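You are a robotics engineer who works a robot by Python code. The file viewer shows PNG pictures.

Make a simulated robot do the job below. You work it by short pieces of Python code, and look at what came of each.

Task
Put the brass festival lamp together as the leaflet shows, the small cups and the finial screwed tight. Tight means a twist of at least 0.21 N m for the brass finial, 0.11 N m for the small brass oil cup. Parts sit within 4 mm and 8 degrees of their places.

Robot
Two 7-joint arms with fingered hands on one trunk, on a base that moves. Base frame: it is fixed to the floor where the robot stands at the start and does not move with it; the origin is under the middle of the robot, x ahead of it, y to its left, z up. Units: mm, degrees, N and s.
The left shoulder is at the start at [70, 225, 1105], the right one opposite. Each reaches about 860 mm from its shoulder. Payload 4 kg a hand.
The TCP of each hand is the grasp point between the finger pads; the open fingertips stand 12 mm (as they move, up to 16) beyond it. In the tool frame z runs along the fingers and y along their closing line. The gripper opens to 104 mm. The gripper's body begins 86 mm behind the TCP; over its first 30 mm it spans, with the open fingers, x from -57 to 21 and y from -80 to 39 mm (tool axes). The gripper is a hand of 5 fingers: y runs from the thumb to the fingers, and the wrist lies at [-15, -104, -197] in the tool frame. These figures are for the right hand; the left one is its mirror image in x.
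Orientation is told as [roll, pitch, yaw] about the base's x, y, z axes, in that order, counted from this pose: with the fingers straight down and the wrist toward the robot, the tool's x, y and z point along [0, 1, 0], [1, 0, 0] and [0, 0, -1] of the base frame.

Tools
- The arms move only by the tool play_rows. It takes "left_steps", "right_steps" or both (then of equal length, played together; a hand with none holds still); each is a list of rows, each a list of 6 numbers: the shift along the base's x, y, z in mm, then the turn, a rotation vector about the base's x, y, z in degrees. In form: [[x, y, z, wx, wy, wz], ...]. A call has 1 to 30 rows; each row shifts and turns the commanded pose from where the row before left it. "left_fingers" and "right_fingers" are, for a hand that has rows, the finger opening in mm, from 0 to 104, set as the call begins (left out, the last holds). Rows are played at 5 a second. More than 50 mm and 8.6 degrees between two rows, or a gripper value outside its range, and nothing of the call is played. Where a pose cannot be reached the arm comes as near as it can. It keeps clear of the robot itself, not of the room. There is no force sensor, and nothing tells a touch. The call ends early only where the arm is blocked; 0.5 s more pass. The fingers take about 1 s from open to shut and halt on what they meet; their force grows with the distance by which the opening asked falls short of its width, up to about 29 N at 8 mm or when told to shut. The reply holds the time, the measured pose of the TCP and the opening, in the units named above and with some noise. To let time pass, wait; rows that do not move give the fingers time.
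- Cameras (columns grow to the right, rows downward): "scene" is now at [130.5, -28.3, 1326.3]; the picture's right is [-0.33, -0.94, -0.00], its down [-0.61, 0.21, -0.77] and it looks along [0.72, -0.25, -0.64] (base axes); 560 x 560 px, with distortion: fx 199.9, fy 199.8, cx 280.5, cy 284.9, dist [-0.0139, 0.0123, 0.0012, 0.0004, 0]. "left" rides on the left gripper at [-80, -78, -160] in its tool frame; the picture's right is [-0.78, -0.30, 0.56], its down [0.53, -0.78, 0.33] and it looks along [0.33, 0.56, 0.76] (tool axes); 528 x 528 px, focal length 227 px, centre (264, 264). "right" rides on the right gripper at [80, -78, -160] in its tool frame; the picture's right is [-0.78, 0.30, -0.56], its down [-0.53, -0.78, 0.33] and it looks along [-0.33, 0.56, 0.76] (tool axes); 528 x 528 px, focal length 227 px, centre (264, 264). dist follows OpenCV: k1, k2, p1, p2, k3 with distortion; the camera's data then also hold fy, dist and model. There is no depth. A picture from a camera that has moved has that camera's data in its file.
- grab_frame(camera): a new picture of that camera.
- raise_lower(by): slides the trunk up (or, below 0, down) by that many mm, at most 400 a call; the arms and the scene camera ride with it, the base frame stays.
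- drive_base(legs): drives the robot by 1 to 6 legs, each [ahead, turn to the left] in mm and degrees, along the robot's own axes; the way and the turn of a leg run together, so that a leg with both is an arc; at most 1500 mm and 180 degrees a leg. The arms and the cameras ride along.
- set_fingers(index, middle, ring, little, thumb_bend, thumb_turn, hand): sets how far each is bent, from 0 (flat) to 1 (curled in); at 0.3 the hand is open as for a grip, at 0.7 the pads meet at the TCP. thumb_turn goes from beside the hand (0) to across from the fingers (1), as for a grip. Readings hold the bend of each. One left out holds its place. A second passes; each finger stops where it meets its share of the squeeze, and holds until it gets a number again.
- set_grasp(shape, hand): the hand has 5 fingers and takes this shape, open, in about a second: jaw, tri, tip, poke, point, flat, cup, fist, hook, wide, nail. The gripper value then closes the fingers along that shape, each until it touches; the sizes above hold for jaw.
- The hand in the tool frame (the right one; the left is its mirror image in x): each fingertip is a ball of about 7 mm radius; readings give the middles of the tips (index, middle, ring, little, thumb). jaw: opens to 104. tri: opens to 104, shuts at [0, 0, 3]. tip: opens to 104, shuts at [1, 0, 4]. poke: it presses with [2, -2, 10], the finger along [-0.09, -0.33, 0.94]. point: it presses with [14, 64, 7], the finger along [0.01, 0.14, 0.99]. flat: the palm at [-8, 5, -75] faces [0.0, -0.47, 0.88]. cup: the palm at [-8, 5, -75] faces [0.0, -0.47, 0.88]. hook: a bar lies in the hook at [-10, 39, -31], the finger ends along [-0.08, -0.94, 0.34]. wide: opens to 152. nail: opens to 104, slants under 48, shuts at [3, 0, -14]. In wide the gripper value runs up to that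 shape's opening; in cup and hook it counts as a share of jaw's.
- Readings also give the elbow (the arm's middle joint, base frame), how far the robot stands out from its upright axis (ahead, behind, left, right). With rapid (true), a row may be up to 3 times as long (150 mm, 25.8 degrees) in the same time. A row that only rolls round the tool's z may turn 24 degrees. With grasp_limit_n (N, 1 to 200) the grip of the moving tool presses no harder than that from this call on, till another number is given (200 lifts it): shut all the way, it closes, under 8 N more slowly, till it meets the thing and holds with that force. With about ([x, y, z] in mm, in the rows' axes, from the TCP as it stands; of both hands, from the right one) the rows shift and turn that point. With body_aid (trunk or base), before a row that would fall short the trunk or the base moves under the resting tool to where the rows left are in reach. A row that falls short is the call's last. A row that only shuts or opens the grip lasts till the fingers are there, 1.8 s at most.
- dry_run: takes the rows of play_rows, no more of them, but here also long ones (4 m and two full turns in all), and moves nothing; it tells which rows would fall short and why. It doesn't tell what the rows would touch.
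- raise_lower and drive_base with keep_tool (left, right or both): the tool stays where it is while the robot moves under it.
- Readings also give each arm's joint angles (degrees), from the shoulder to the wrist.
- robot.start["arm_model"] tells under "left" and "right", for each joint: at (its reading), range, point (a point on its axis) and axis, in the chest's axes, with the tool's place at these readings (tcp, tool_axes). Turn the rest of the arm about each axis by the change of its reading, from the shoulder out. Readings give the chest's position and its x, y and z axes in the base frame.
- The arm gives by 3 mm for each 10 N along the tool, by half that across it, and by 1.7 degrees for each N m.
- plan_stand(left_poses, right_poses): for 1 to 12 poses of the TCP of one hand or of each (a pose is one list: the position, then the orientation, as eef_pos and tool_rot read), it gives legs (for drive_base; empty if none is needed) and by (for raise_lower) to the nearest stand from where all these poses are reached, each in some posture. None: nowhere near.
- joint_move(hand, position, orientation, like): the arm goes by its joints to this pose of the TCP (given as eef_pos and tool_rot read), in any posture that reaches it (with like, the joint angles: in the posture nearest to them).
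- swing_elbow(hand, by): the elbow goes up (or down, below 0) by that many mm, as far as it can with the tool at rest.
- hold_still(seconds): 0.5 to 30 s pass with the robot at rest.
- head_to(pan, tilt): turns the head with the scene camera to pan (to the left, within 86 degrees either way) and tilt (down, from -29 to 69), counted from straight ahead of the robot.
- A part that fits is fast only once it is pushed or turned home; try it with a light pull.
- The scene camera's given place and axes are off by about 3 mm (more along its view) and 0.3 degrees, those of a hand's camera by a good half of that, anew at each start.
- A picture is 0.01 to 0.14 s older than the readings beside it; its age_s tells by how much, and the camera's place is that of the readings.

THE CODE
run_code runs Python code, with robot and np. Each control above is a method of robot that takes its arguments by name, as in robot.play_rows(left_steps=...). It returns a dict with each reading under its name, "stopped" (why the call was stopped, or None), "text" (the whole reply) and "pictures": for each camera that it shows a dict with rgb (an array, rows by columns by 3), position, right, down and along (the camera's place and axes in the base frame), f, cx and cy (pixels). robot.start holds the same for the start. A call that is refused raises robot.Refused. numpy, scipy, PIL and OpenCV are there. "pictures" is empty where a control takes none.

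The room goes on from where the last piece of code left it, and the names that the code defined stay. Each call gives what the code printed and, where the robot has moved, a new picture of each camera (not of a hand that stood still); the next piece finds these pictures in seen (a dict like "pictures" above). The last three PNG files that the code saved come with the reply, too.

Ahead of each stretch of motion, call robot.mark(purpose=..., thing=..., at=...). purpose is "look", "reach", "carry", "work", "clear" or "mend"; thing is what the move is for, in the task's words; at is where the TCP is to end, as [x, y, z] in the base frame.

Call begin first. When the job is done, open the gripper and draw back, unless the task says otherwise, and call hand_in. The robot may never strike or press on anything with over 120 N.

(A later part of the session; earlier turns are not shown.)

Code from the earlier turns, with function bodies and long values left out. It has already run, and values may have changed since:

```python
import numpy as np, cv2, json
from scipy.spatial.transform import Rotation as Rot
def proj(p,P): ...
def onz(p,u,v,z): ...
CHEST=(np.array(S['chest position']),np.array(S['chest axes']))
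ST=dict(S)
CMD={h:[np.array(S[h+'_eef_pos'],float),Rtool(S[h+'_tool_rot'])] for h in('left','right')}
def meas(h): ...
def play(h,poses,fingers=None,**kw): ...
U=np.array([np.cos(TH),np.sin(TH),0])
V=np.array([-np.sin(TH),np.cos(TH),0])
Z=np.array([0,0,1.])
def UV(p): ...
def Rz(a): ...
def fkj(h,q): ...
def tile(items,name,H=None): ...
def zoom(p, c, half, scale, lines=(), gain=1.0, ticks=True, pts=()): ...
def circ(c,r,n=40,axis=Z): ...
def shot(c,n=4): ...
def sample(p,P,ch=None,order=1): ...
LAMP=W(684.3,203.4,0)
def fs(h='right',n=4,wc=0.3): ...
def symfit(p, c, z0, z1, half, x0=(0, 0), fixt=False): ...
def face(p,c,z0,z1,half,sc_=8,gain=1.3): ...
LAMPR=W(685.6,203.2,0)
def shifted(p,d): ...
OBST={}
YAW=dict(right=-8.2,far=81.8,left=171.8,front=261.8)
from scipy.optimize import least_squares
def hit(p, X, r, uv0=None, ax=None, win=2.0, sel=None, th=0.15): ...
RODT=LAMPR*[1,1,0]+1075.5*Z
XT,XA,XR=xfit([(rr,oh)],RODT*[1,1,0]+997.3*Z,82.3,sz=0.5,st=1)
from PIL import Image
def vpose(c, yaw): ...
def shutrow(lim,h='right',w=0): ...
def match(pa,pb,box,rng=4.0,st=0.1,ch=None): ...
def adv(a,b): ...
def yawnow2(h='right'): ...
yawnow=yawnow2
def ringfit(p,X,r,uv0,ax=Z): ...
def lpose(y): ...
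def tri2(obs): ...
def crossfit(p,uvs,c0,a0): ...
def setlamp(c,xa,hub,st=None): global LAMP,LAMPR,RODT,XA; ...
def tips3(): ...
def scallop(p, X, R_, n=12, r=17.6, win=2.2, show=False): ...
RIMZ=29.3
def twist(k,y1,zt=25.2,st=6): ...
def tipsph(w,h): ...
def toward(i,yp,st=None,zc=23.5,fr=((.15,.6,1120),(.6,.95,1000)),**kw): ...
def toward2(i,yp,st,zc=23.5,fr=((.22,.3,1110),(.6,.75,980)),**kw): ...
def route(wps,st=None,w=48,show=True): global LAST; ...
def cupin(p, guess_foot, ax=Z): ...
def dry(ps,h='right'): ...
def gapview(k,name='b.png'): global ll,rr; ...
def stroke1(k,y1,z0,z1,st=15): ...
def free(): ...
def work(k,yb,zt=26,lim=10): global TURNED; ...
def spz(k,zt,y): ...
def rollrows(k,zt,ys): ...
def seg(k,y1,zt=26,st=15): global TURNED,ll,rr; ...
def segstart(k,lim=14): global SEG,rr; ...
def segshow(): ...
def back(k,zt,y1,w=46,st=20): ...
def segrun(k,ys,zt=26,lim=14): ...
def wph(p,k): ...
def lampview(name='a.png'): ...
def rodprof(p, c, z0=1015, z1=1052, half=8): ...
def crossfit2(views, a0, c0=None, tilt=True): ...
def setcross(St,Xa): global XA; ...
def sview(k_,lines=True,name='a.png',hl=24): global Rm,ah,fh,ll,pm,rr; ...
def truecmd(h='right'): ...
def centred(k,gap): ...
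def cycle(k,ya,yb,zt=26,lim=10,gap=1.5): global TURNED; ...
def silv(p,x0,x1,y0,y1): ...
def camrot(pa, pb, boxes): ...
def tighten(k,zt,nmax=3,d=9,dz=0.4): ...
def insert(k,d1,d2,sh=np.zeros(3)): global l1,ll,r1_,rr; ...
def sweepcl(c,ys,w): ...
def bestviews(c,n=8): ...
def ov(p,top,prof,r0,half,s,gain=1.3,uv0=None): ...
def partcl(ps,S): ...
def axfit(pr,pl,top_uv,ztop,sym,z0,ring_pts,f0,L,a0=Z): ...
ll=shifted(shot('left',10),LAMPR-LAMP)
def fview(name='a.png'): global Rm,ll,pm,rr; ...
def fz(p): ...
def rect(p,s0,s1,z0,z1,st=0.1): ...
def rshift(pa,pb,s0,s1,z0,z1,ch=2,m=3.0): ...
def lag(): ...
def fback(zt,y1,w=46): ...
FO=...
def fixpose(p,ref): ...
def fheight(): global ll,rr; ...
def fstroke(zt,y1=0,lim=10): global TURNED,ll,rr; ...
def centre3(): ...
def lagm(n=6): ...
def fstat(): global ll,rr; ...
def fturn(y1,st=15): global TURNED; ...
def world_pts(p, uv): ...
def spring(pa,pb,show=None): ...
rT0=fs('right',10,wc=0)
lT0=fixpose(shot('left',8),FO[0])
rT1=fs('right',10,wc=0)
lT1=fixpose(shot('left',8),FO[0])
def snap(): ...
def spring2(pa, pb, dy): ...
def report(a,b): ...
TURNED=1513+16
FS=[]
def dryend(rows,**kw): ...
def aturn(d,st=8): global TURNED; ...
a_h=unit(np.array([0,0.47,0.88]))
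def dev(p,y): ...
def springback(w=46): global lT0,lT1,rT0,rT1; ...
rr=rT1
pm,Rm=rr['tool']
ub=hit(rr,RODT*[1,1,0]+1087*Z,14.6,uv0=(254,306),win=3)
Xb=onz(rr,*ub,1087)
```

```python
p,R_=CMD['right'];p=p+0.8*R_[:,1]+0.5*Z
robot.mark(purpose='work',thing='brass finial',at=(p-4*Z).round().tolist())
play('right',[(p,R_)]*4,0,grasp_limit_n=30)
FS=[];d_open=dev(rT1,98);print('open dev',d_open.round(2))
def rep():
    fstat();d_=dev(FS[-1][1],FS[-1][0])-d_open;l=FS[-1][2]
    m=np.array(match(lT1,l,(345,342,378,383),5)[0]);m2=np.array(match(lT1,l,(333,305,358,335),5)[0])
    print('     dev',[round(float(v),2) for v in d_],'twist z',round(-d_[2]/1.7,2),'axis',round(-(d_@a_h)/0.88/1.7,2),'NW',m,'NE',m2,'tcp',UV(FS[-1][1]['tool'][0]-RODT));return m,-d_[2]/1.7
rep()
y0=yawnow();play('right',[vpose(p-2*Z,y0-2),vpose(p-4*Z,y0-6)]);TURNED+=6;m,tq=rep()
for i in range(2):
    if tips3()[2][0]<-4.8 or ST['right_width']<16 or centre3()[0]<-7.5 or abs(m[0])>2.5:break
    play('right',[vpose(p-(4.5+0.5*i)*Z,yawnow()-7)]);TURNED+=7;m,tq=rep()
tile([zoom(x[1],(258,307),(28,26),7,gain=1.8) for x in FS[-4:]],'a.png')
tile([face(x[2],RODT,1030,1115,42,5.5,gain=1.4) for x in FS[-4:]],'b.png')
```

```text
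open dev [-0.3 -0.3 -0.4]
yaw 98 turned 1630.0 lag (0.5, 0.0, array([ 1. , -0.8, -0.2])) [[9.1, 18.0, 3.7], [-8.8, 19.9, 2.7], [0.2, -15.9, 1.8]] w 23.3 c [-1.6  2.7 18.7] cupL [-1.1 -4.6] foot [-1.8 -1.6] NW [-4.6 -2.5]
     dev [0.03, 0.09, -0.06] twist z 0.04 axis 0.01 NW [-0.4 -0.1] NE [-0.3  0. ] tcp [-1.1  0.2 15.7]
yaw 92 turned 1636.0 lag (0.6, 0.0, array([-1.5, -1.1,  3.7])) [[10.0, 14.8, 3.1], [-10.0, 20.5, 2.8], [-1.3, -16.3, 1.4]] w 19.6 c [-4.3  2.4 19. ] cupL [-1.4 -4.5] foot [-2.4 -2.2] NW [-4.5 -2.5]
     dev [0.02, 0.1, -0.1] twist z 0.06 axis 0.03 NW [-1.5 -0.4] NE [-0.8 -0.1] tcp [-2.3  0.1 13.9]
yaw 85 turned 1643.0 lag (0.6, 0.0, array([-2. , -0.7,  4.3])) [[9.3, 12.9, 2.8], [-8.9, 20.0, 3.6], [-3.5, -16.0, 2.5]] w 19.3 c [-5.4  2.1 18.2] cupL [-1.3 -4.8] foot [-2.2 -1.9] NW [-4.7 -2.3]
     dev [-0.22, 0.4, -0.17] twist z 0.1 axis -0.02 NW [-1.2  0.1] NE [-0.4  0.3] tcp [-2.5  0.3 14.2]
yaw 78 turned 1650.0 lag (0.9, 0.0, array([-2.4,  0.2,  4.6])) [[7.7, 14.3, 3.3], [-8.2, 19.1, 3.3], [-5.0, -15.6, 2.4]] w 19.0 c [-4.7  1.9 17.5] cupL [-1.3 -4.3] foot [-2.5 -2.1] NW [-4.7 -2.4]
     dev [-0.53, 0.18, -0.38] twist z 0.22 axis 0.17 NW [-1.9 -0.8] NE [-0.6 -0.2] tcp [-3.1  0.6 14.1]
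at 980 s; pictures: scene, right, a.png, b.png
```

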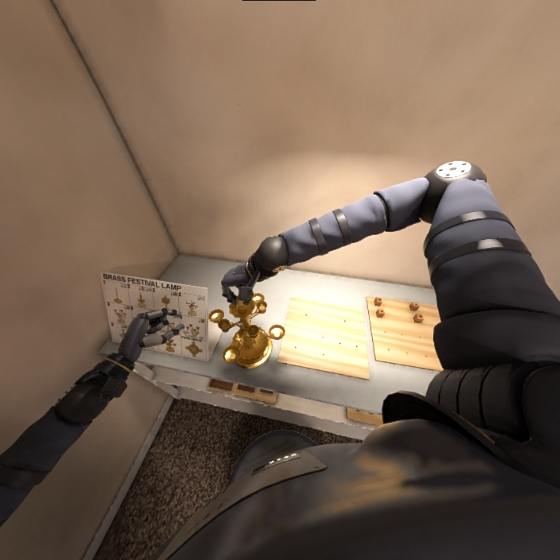

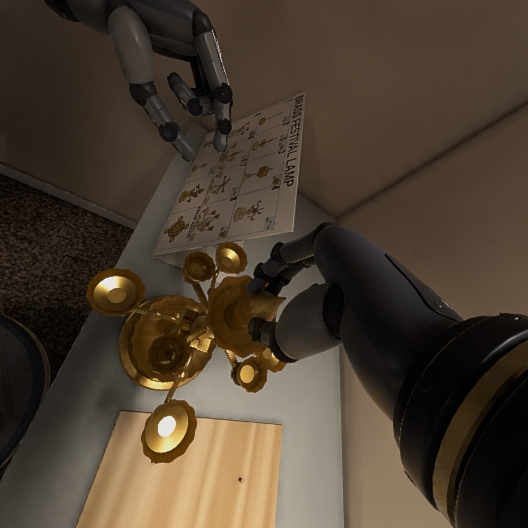

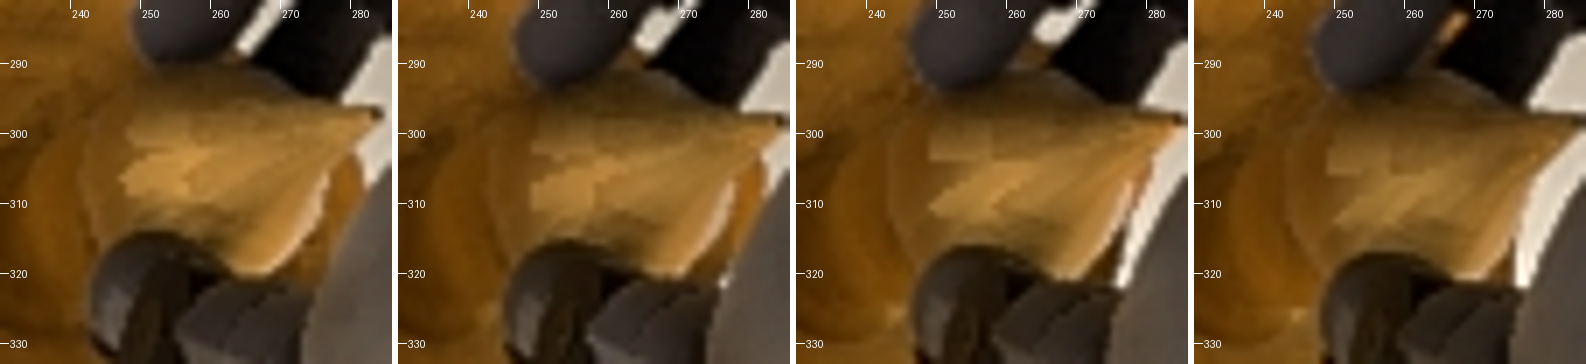

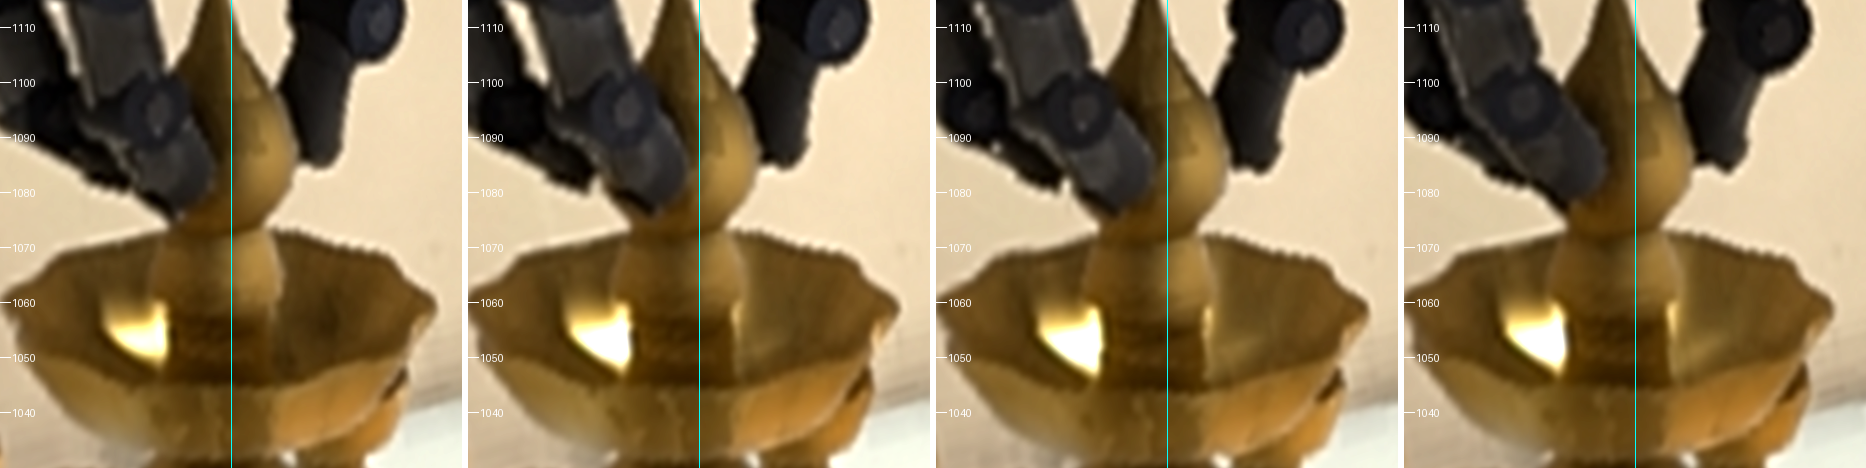

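```python
for i in range(2):
    c=CMD['right'][0];play('right',[vpose(c-0.8*Z,yawnow()-7)]);TURNED+=7;m,tq=rep()
    if tips3()[2][0]<-8 or ST['right_width']<16 or centre3()[0]<-8 or abs(m[0])>4:break
tile([zoom(x[1],(258,307),(28,26),7,gain=1.8) for x in FS[-4:]],'a.png')
tile([face(x[2],RODT,1055,1125,26,8,gain=1.7) for x in FS[-4:]],'b.png')
```

```text
yaw 71 turned 1657.0 lag (1.0, 0.0, array([-2.1,  0.8,  5.4])) [[7.7, 14.3, 3.3], [-8.2, 20.3, 2.9], [-5.0, -15.6, 2.4]] w 18.9 c [-5.9  2.4 18. ] cupL [-1.2 -4.4] foot [-2.4 -2.1] NW [-4.7 -3. ]
     dev [-0.43, 0.2, -0.43] twist z 0.25 axis 0.19 NW [-2.1 -0.9] NE [-0.4 -0.2] tcp [-3.3  1.6 13.1]
yaw 64 turned 1664.0 lag (0.9, 0.0, array([-3.1,  0.5,  7.7])) [[8.5, 15.0, 3.0], [-8.2, 20.3, 2.9], [-1.4, -15.6, 2.3]] w 19.1 c [-4.7  2.4 18.3] cupL [-1.1 -4.3] foot [-2.2 -1.9] NW [-4.7 -3.2]
     dev [-0.42, 0.05, -0.47] twist z 0.28 axis 0.26 NW [-2.7 -1.4] NE [ 0.1 -0.6] tcp [-3.3  1.2 13.9]
at 981 s; pictures: scene, right, a.png, b.png
```

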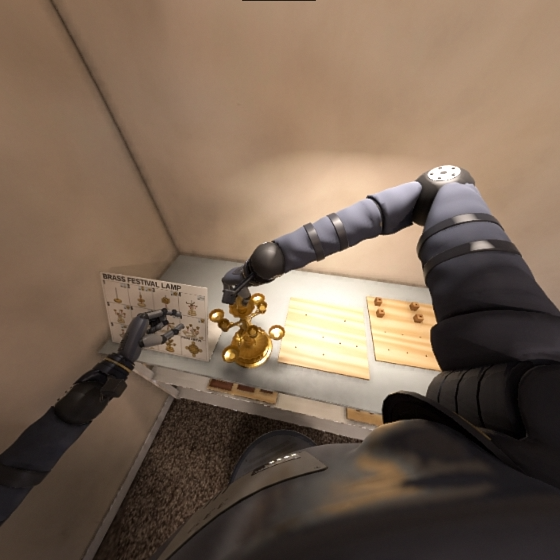

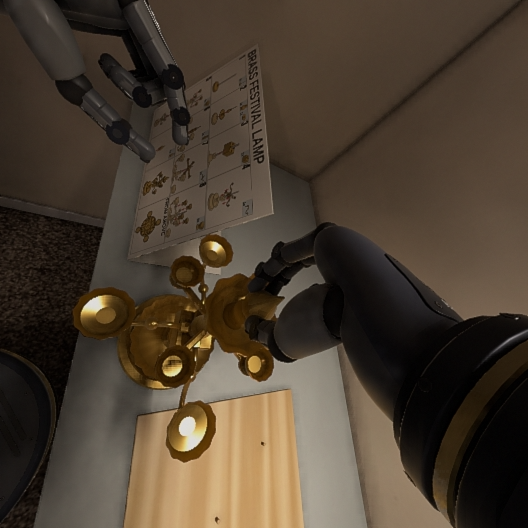

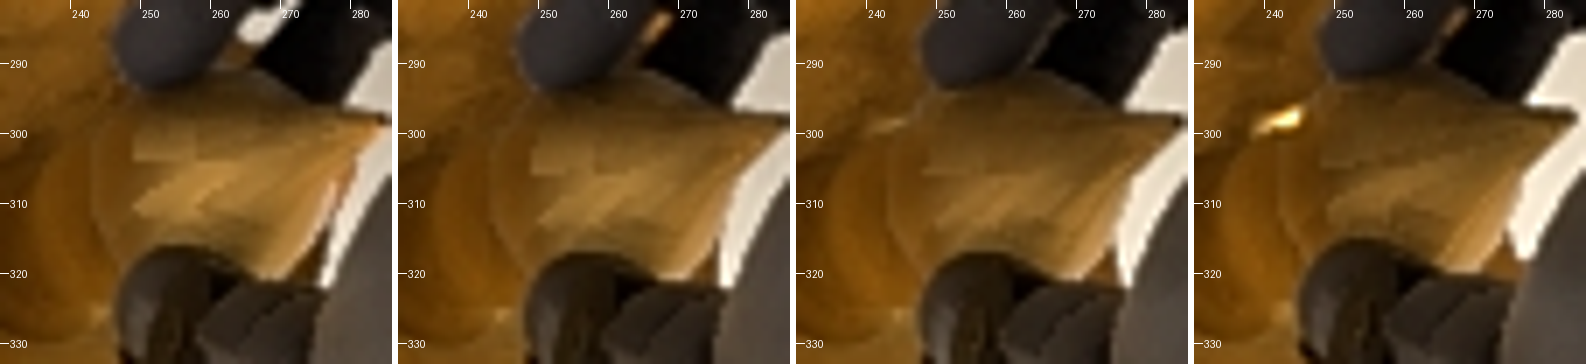

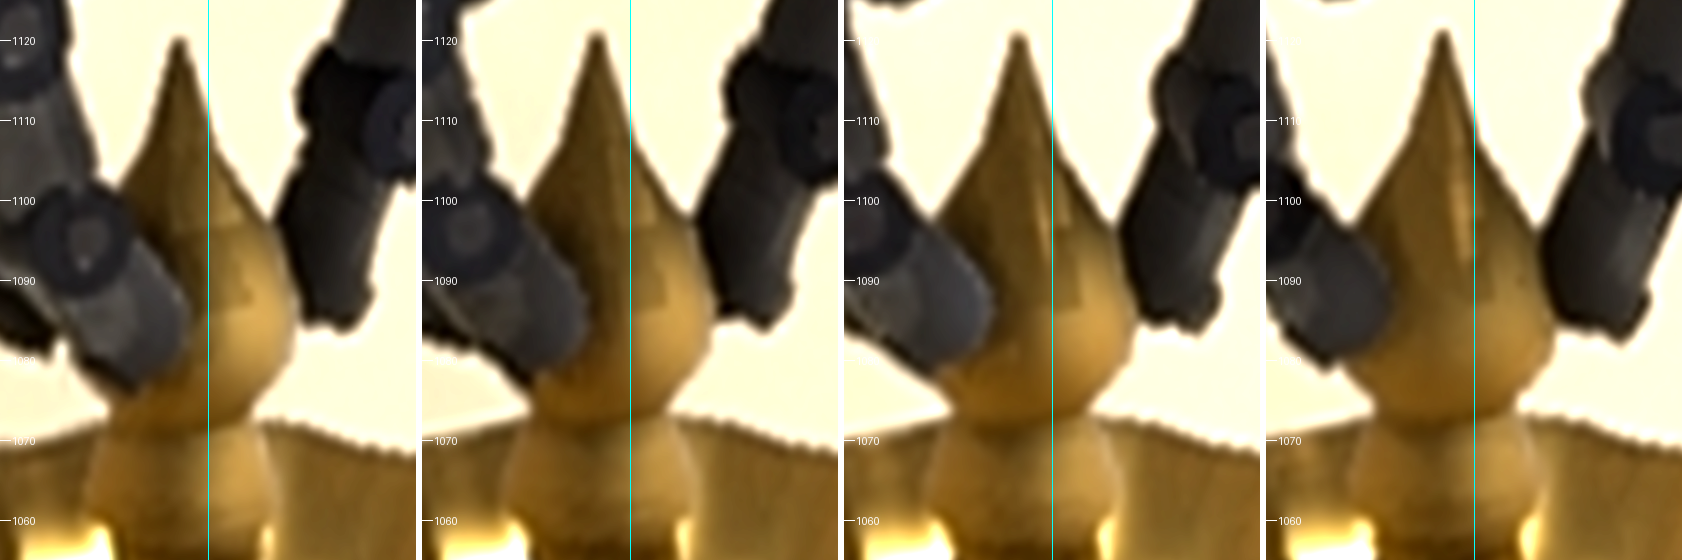

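```python
for i in range(3):
    c=CMD['right'][0];mprev=m;play('right',[vpose(c,yawnow()-7)]);TURNED+=7;m,tq=rep()
    if tips3()[2][0]<-8 or ST['right_width']<16 or centre3()[0]<-8 or abs(m[0]-mprev[0])>2.2 or tq>0.42:break
tile([zoom(x[1],(258,307),(28,26),7,gain=2.2) for x in FS[-4:]],'a.png')
tile([face(x[2],RODT,1055,1125,26,8,gain=1.7) for x in FS[-4:]],'b.png')
```

```text
yaw 57 turned 1671.0 lag (0.6, 0.0, array([2.9, 7.2, 3.4])) [[7.3, 10.0, 0.8], [-9.3, 10.6, 0.2], [15.5, 13.2, -10.0]] w 17.2 c [  17020.2 -199581.8  200317.1] cupL [ 1.1 -4.4] foot [-0.6 -1.1] NW [-4.9 -3.8]
     dev [-0.47, 0.24, -0.03] twist z 0.02 axis -0.06 NW [1.9 0.1] NE [ 2.9 -0.1] tcp [ 1.3  5.4 11. ]
at 982 s; pictures: scene, right, a.png, b.png
```

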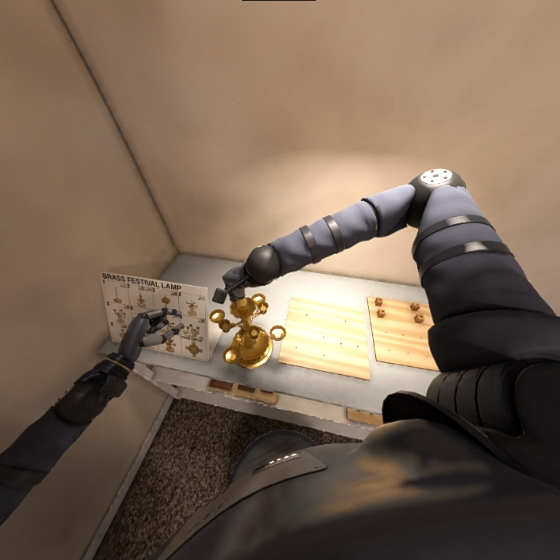

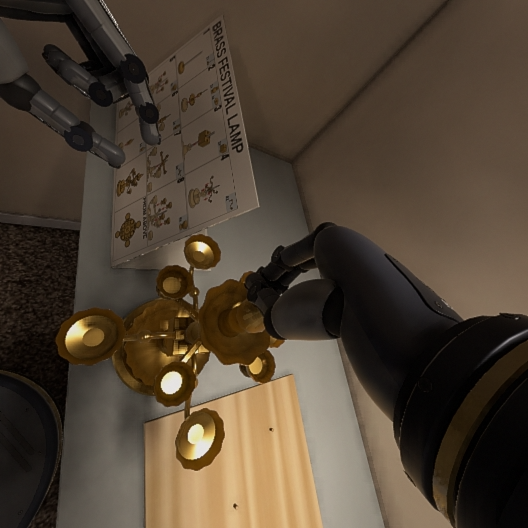

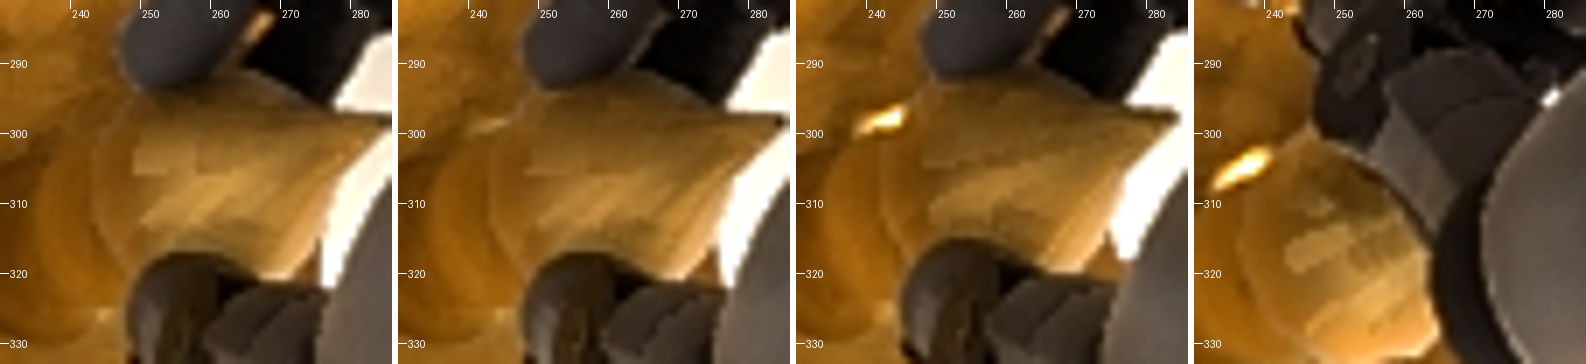

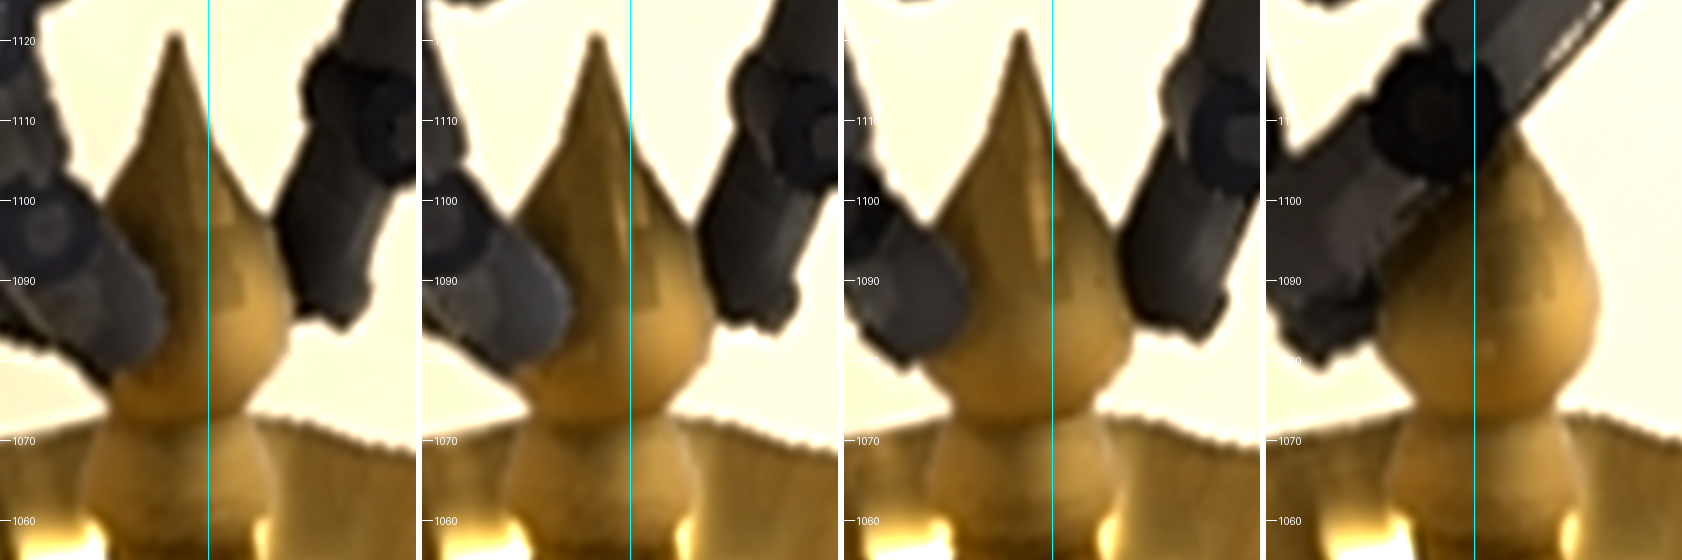

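```python
p,R_=CMD['right'];y=yawnow()
robot.mark(purpose='mend',thing='brass finial',at=(p+26*Z).round().tolist())
play('right',[(p+10*Z,R_),(p+20*Z,R_),(p+26*Z,R_),(p+26*Z,R_)],46)
rr=fs('right',8,wc=0);ll=fixpose(shot('left',10),FO[0]);lR=ll
print(tips3().tolist(),lag(),UV(meas('right')[0]-CMD['right'][0]),UV(rr['tool'][0]-RODT))
for nm,b in (('cupL',(283,340,326,390)),('dishL',(305,420,345,480)),('leaflet',(120,330,200,420)),('NE',(333,305,358,335)),('NW',(345,342,378,383)),('SW',(440,345,480,385))):print(nm,match(lT1,ll,b,6))
print(symfit(ll,RODT,1074,1104,18))
tile([zoom(rr,(235,315),(60,55),6.5,gain=1.8),face(ll,RODT,1000,1130,50,5.5,gain=1.4)],'a.png')
```

```text
[[8.5, 30.6, 4.0], [-8.3, 31.5, 4.3], [0.4, -31.4, 3.3]] 0.2 [ 1.1 -0.  -0.5] [-0.4  0.2 34.4]
cupL ([1.38, 0.0], 0.995)
dishL ([1.25, 0.88], 0.994)
leaflet ([-0.06, 0.06], 0.998)
NE ([2.06, 0.38], 0.977)
NW ([0.81, 0.5], 0.948)
SW ([1.94, 1.62], 0.926)
([-0.63, 0.86], np.float64(0.0036))
at 984 s; pictures: scene, right, a.png
```

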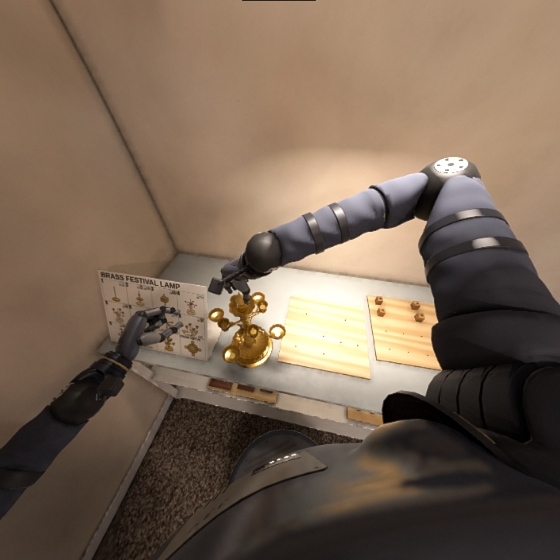

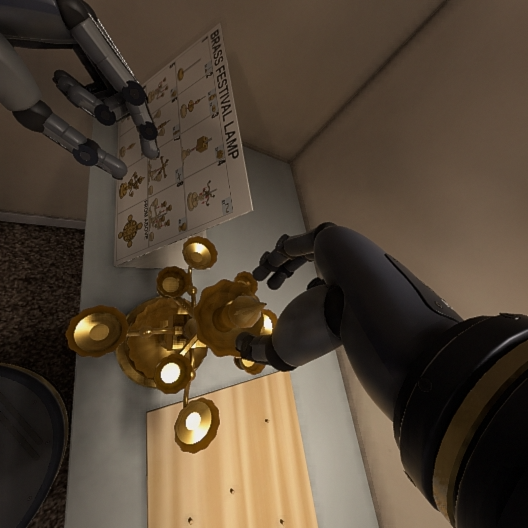

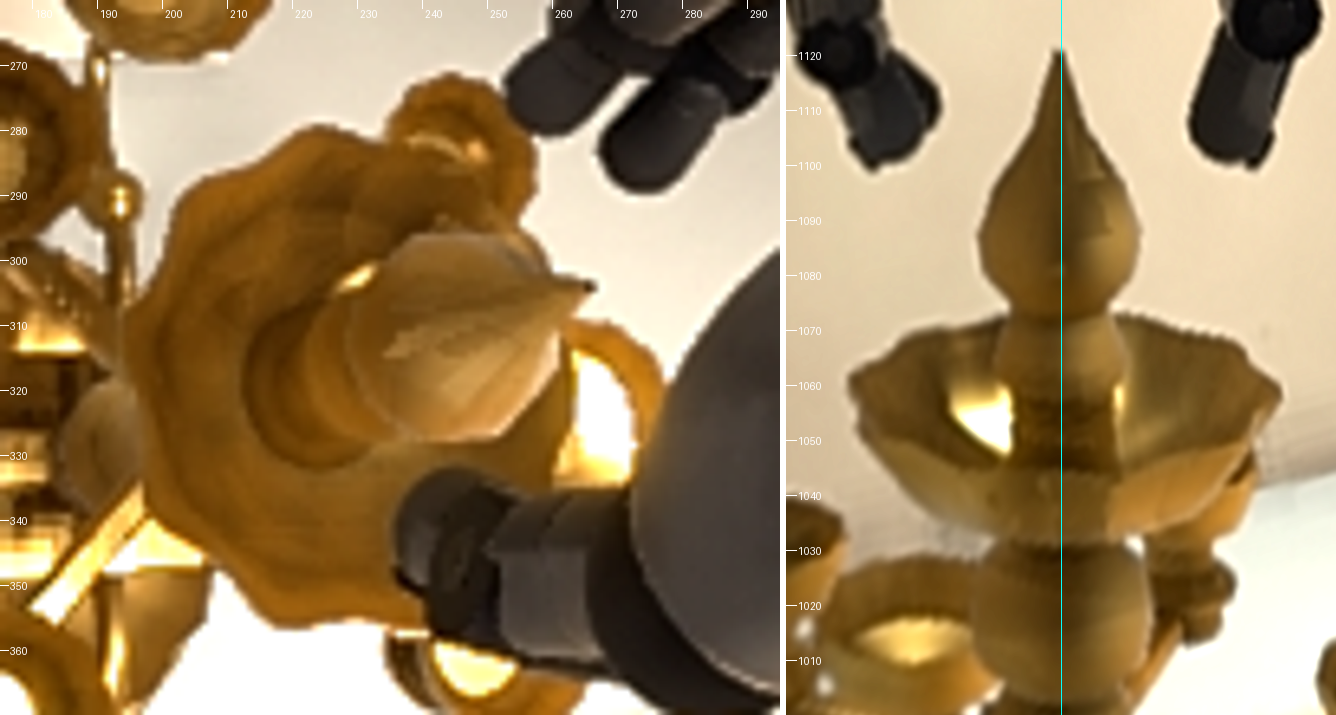

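```python
rr=fs('right',8,wc=0);pm,Rm=rr['tool'];print(ST['t'],yawnow(),UV(pm-RODT),UV(CMD['right'][0]-RODT),UV(truecmd().mean(0)),ST['right_width'])
Xt=onz(rr,266.0,304.0,1121.3);ub=hit(rr,RODT*[1,1,0]+1087*Z,14.6,uv0=(243.5,311.5),win=3);Xb=onz(rr,*ub,1087)
print('tip',UV(Xt-RODT),Rm.T@(Xt-pm),'bulb',ub,UV(Xb-RODT),Rm.T@(Xb-pm))
tile([zoom(rr,(245,312),(36,30),11,gain=1.8,lines=[circ(Xb,14.6,40),(circ(Xt,0.8,10),1)])],'a.png')
```

```text
983.5 56.99999999999994 [-0.4  0.2 34.4] [-1.6  1.  34.6] [-0.2 -0.7 -0. ] 45.7
tip [-1.3 -0.6 45.8] [  0.3  -1.  -11.4] bulb [243.7 312.3] [-2.7 -1.1 11.5] [ 1.3 -2.5 22.9]
at 984 s; pictures: scene, a.png
```

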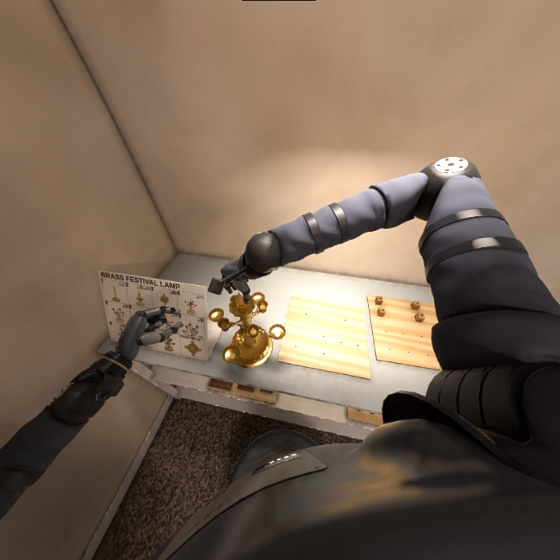

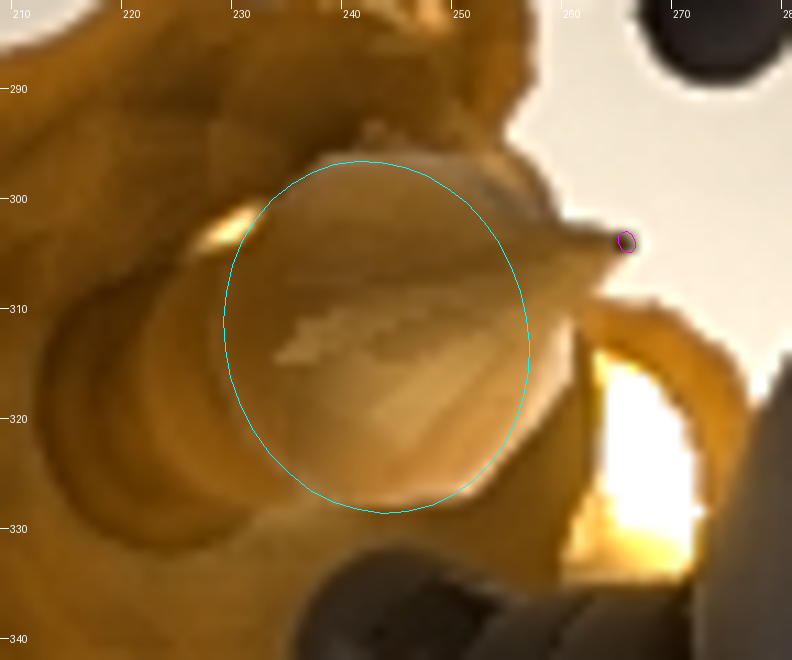

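```python
p,R_=CMD['right'];p=p+R_@np.array([-0.5,-1.4,0])-19.4*Z
robot.mark(purpose='reach',thing='brass finial',at=p.round().tolist())
play('right',[(p+12*Z,R_),(p+4*Z,R_),(p,R_)])
rO_=fs('right',8,wc=0);lT1=fixpose(shot('left',8),FO[0]);d_open=dev(rO_,yawnow());print('open',d_open.round(2),lag(),UV(rO_['tool'][0]-RODT))
robot.mark(purpose='work',thing='brass finial',at=(p-4*Z).round().tolist())
shutrow(30);FS=[];rep()
y0=yawnow();play('right',[vpose(p-2*Z,y0-2),vpose(p-4*Z,y0-7),vpose(p-4.3*Z,y0-13),vpose(p-4.6*Z,y0-19)]);TURNED+=19;m,tq=rep()
if tips3()[2][0]<1 and ST['right_width']>16 and centre3()[0]>-7.5:
    play('right',[vpose(p-4.8*Z,y0-26)]);TURNED+=7;m,tq=rep()
tile([zoom(x[1],(258,307),(28,26),7,gain=1.8) for x in FS[-3:]],'a.png')
tile([face(x[2],RODT,1055,1125,26,8,gain=1.7) for x in FS[-3:]],'b.png')
```

```text
open [-0.2 -0.  -0.3] 0.2 [-1.9 -0.6 14.8]
yaw 57 turned 1671.0 lag (0.3, 0.0, array([0.5, 0.3, 1. ])) [[8.9, 16.0, 4.0], [-8.6, 17.5, 3.9], [-0.5, -17.0, 3.3]] w 18.3 c [-1.2  1.  18.1] cupL [ 0.8 -4.6] foot [-0.2 -0.6] NW [-4.6 -3.2]
     dev [-0.11, -0.02, 0.02] twist z -0.01 axis -0.0 NW [-0.2  0.1] NE [-0.2  0.1] tcp [-1.4 -0.7 15.7]
yaw 38 turned 1690.0 lag (0.8, 0.0, array([-1.6,  2.6,  5.3])) [[9.1, 14.1, 3.5], [-10.2, 18.1, 2.5], [-6.7, -16.1, 1.9]] w 16.9 c [-3.6  1.5 17.9] cupL [ 0.8 -4.2] foot [-0.4 -1. ] NW [-5.1 -3.8]
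     dev [-0.38, 0.04, -0.49] twist z 0.29 axis 0.28 NW [-0.1 -0.6] NE [ 0.2 -0.1] tcp [-2.7  1.2 14.4]
yaw 31 turned 1697.0 lag (1.2, 0.0, array([-1. ,  2.2,  5.5])) [[9.6, 13.2, 3.7], [-10.2, 18.1, 2.5], [-6.1, -15.8, 2.2]] w 17.1 c [-3.8  1.7 17.6] cupL [ 0.8 -4.5] foot [-0.1 -1. ] NW [-4.8 -3.2]
     dev [-0.45, 0.3, -0.74] twist z 0.44 axis 0.34 NW [-1.4 -0.9] NE [ 0.7 -0.2] tcp [-2.5  0.7 14.2]
at 988 s; pictures: scene, right, a.png, b.png
```

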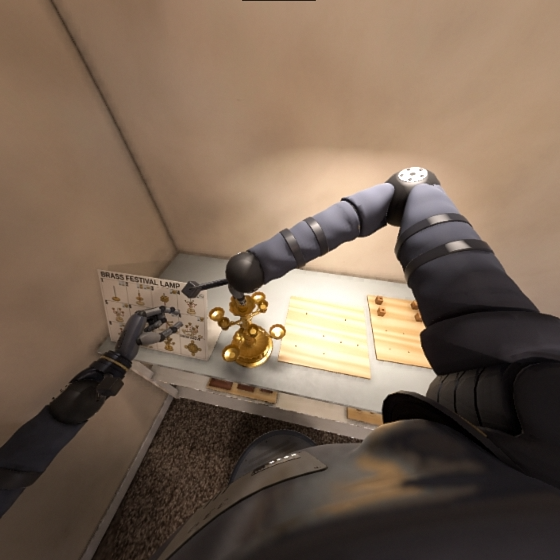

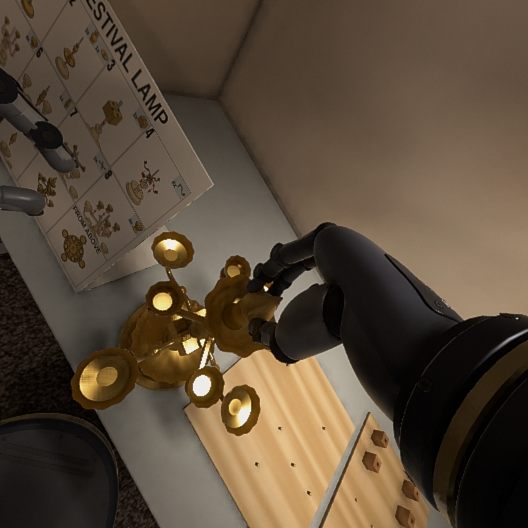

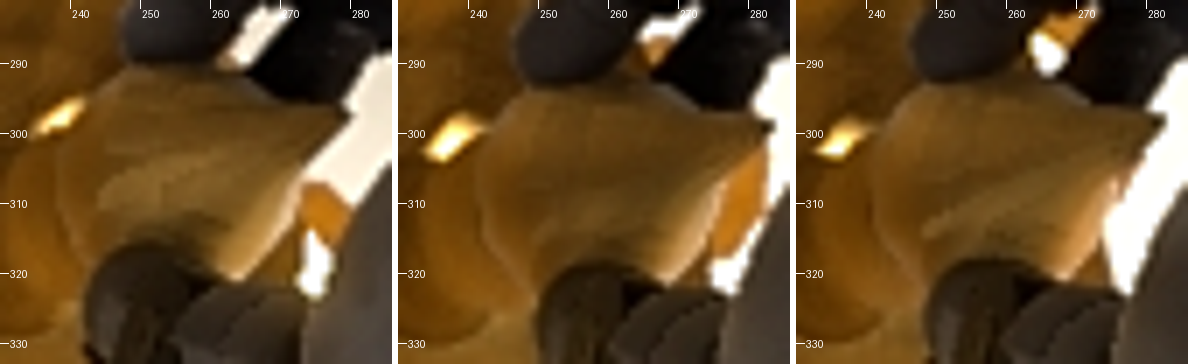

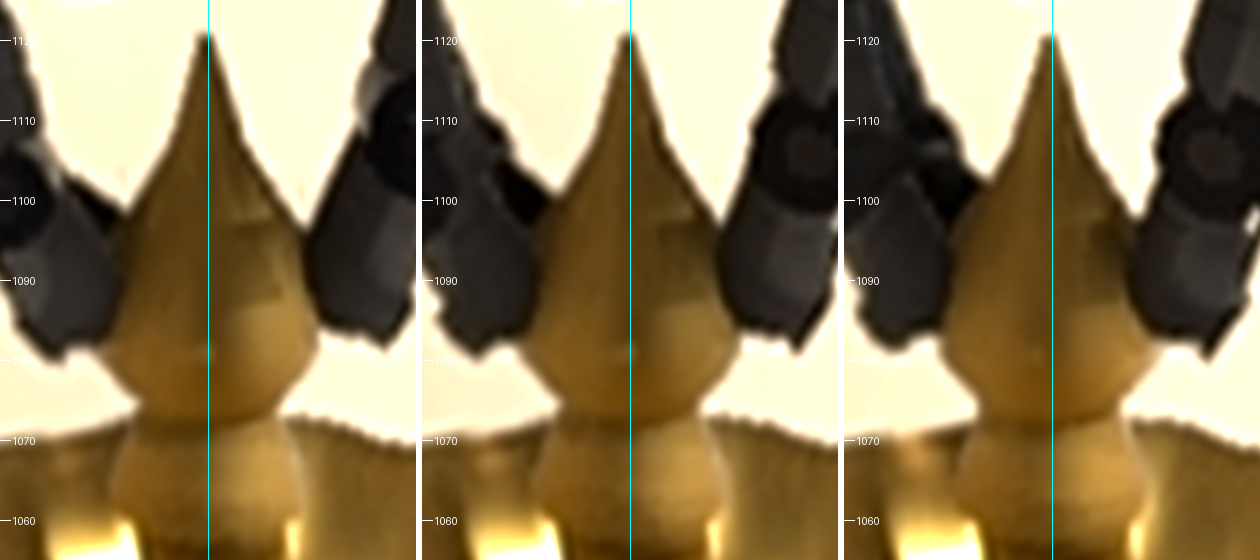

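```python
robot.mark(purpose='clear',thing='brass finial',at=CMD['right'][0].round().tolist())
springback(50)
print(tips3().tolist(),symfit(lT1,RODT,1074,1104,18))
```

```text
picture [-0.65, 0.29, -0.96] twist N m: about z 0.57 about hand axis 0.47
reading [-0.61, 0.31, -0.95] twist N m: about z 0.56 about hand axis 0.46
joints [-0.52, 0.32, -1.0] twist N m: about z 0.59 about hand axis 0.49
shift (tool) [ 2.6 -0.2 -5.4] 257 0.10339718305153411 [-0.4 -0.3 -0.2 -0.5  0.3 -0.5  0.5] leaflet ([-0.12, 0.25], 0.995) cupL ([0.06, 0.19], 0.992) NW ([0.5, 0.44], 0.981)
[[9.0, 31.6, 3.9], [-8.9, 31.4, 4.5], [0.8, -32.6, 2.6]] ([-0.08, 0.58], np.float64(0.0944))
at 990 s; pictures: scene, right
```

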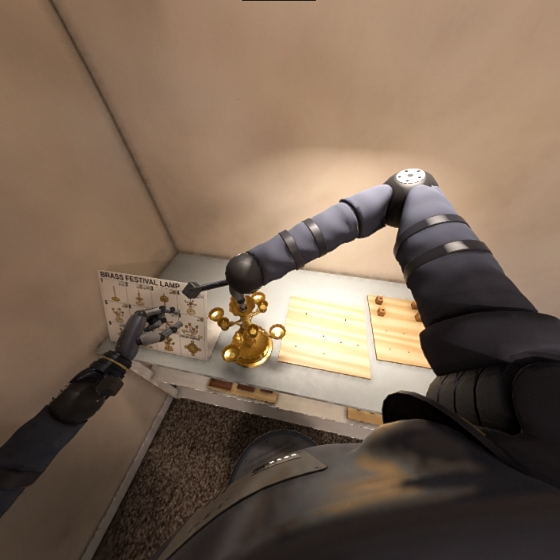

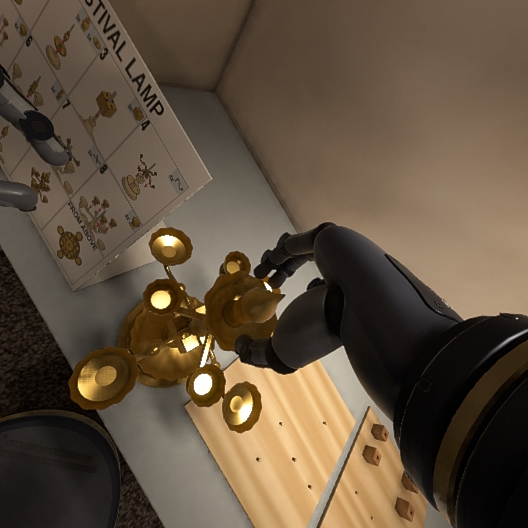

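```python
rZ=fs('right',12,wc=0);lZ=shifted(shot('left',12),LAMPR-LAMP)
print(UV(np.array(OBST['cupL'])[:,:3]).round()[:2],np.array(OBST['cupL'])[:2,3],YAW,XA)
def bigpos(y,a):return LAMPR+y[0]*U+y[1]*V+Rz(a+y[2]-11.8)@np.array([108.3,0,0])+964*Z
def smallpos(y,a):return LAMPR+y[0]*U+y[1]*V+Rz(a+y[3]-11.8)@np.array([66.5,0,0])+(990.3+RIMZ)*Z
y=np.array([-1.5,0,-5.5,-3.5])
ln=[circ(bigpos(y,a),25,40) for a in (0,90,180,270)]+[(circ(smallpos(y,a),17.8,40),1) for a in (45,135,225,315)]
tile([zoom(rZ,(180,335),(125,120),3.7,gain=1.5,lines=ln),zoom(lZ,(395,390),(130,135),3.4,gain=1.3,lines=ln)],'a.png')
```

```text
[[702. 336. 961.]
 [695. 345. 961.]] [6. 6.] {'right': 1.5, 'far': 91.5, 'left': 181.5, 'front': 271.5} 93.5
at 990 s; pictures: a.png
```

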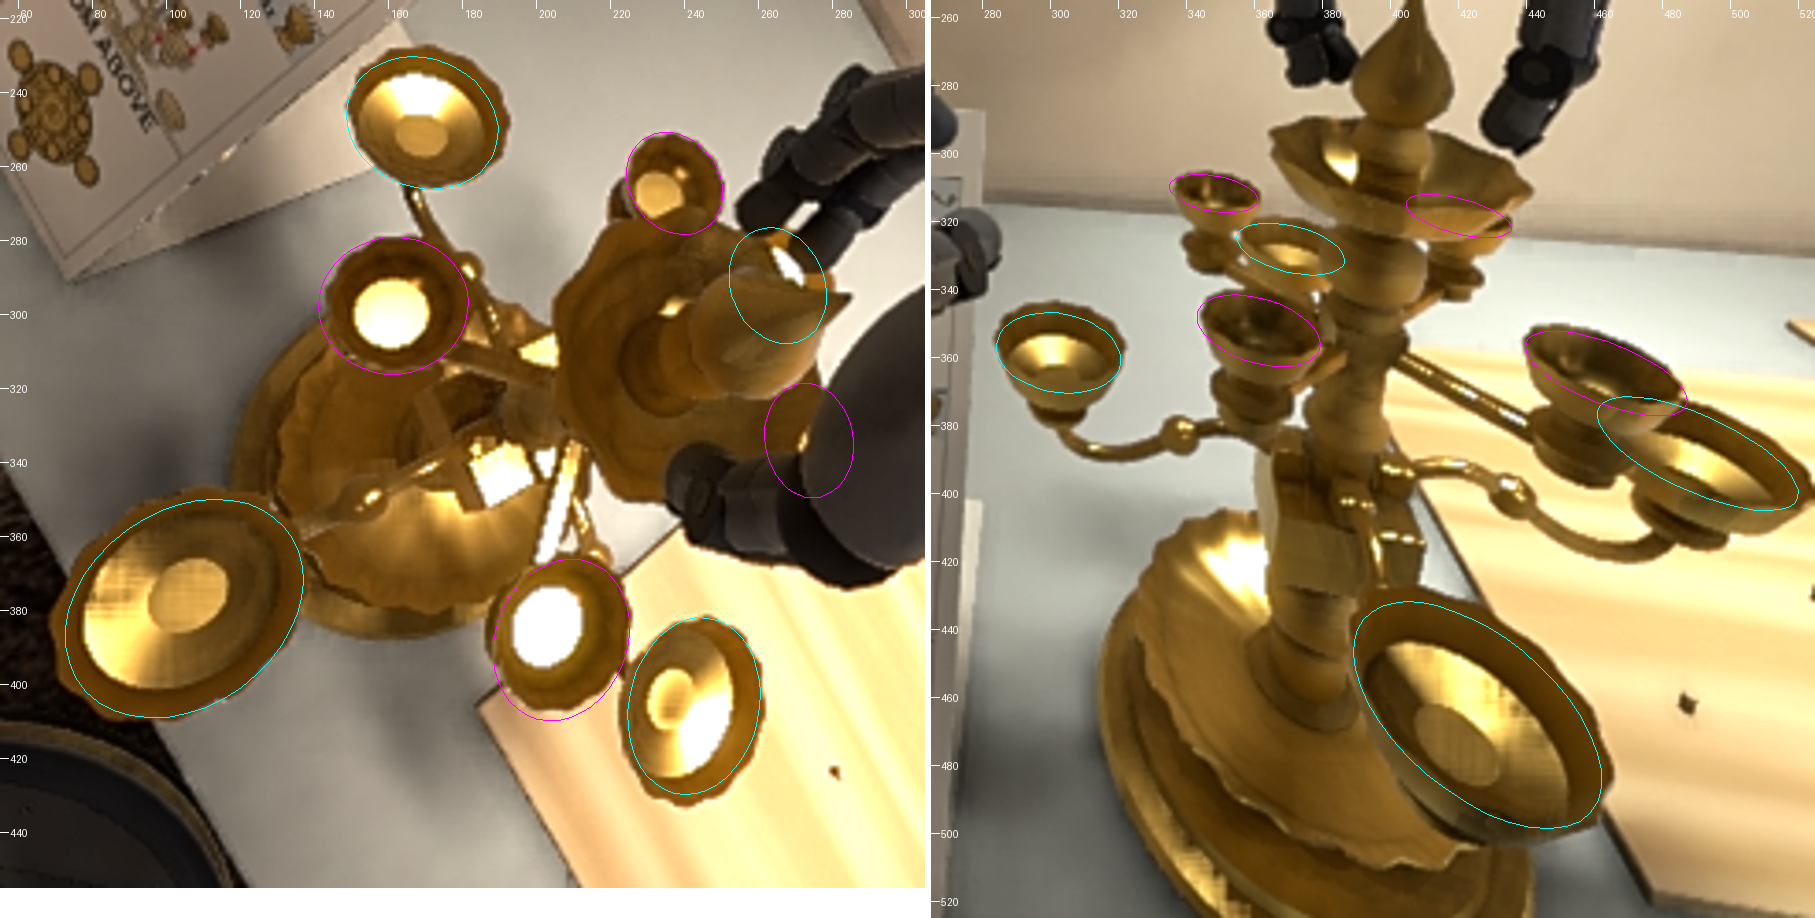

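```python
lA_=fixpose(FO[5],FO[0]);lB_=fixpose(lZ,FO[0])
def fitang(p,r_c,zc,rr_,angs,a0):
    y=np.array([0,0,a0],float)
    pos=lambda y,a:LAMPR+y[0]*U+y[1]*V+Rz(a+y[2]-11.8)@np.array([r_c,0,0])+zc*Z
    for it in range(3):
        ob=[hit(p,pos(y,a),rr_,win=3) for a in angs]
        o=least_squares(lambda y:np.concatenate([proj(p,pos(y,a))-q for a,q in zip(angs,ob)]),y,loss='soft_l1');y=o.x
    return y.round(1),o.fun.round(1)
for nm,p_,a1,a2 in (('before',lA_,1.5,3.5),('now',lB_,-6,-4)):
    print(nm,'hub',fitang(p_,108.3,965,26.5,(90,180,270),a1),'cross',fitang(p_,66.5,1019.6,17.8,(45,135,225),a2))
print('right cam hub',fitang(rZ,108.3,965,26.5,(90,180,270),-6),'cross',fitang(rZ,66.5,1019.6,17.8,(45,135,225),-4))
def polar(p,c,z,r0,r1,a0=95,a1=200,sc=9):
    A=np.radians(np.arange(a0,a1,1/sc)-11.8);R_=np.arange(r0,r1,1/6)
    P=c*[1,1,0]+z*Z+R_[:,None,None]*np.stack([np.cos(A),np.sin(A),0*A],1)[None]
    return Image.fromarray(np.clip(sample(p,P)*1.6,0,255).astype(np.uint8))
ims=[polar(lA_,LAMPR,843,52,76),polar(lB_,LAMPR-1*U,843,52,76),polar(lA_,LAMPR,792,62,92,70,175),polar(lB_,LAMPR-1*U,792,62,92,70,175)]
Wd=max(i.width for i in ims);im=Image.new('RGB',(Wd,sum(i.height+6 for i in ims)),'white');y_=0
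for i in ims:im.paste(i,(0,y_));y_+=i.height+6
im.save('a.png')
tile([zoom(q,(375,465),(70,62),6.5,gain=1.6) for q in (lA_,lB_)],'b.png')
```

```text
before hub (array([ 1.8, -2.5,  1.8]), array([ 1.8,  0.8, -0.2, -0.2, -0.6,  1. ])) cross (array([ 4.6, -1.7,  5.4]), array([-0.1, -0.3, -0. ,  0.1,  0.1, -0. ]))
now hub (array([ 1.2, -2.9, -6.5]), array([ 1.9,  0.5, -0.1, -0.1, -0.9,  0.8])) cross (array([ 3.7, -1.9, -3.4]), array([-0.4, -0.4, -0.2, -0.1,  0.5, -0. ]))
right cam hub (array([-1.7, -0.1, -6.4]), array([-0.3,  1.2,  0.3, -0.3, -0.5, -0.1])) cross (array([-0.1,  0.2, -4. ]), array([ 0.6, -0.6, -0.5, -0.5,  0.3,  0.8]))
at 990 s; pictures: a.png, b.png
```

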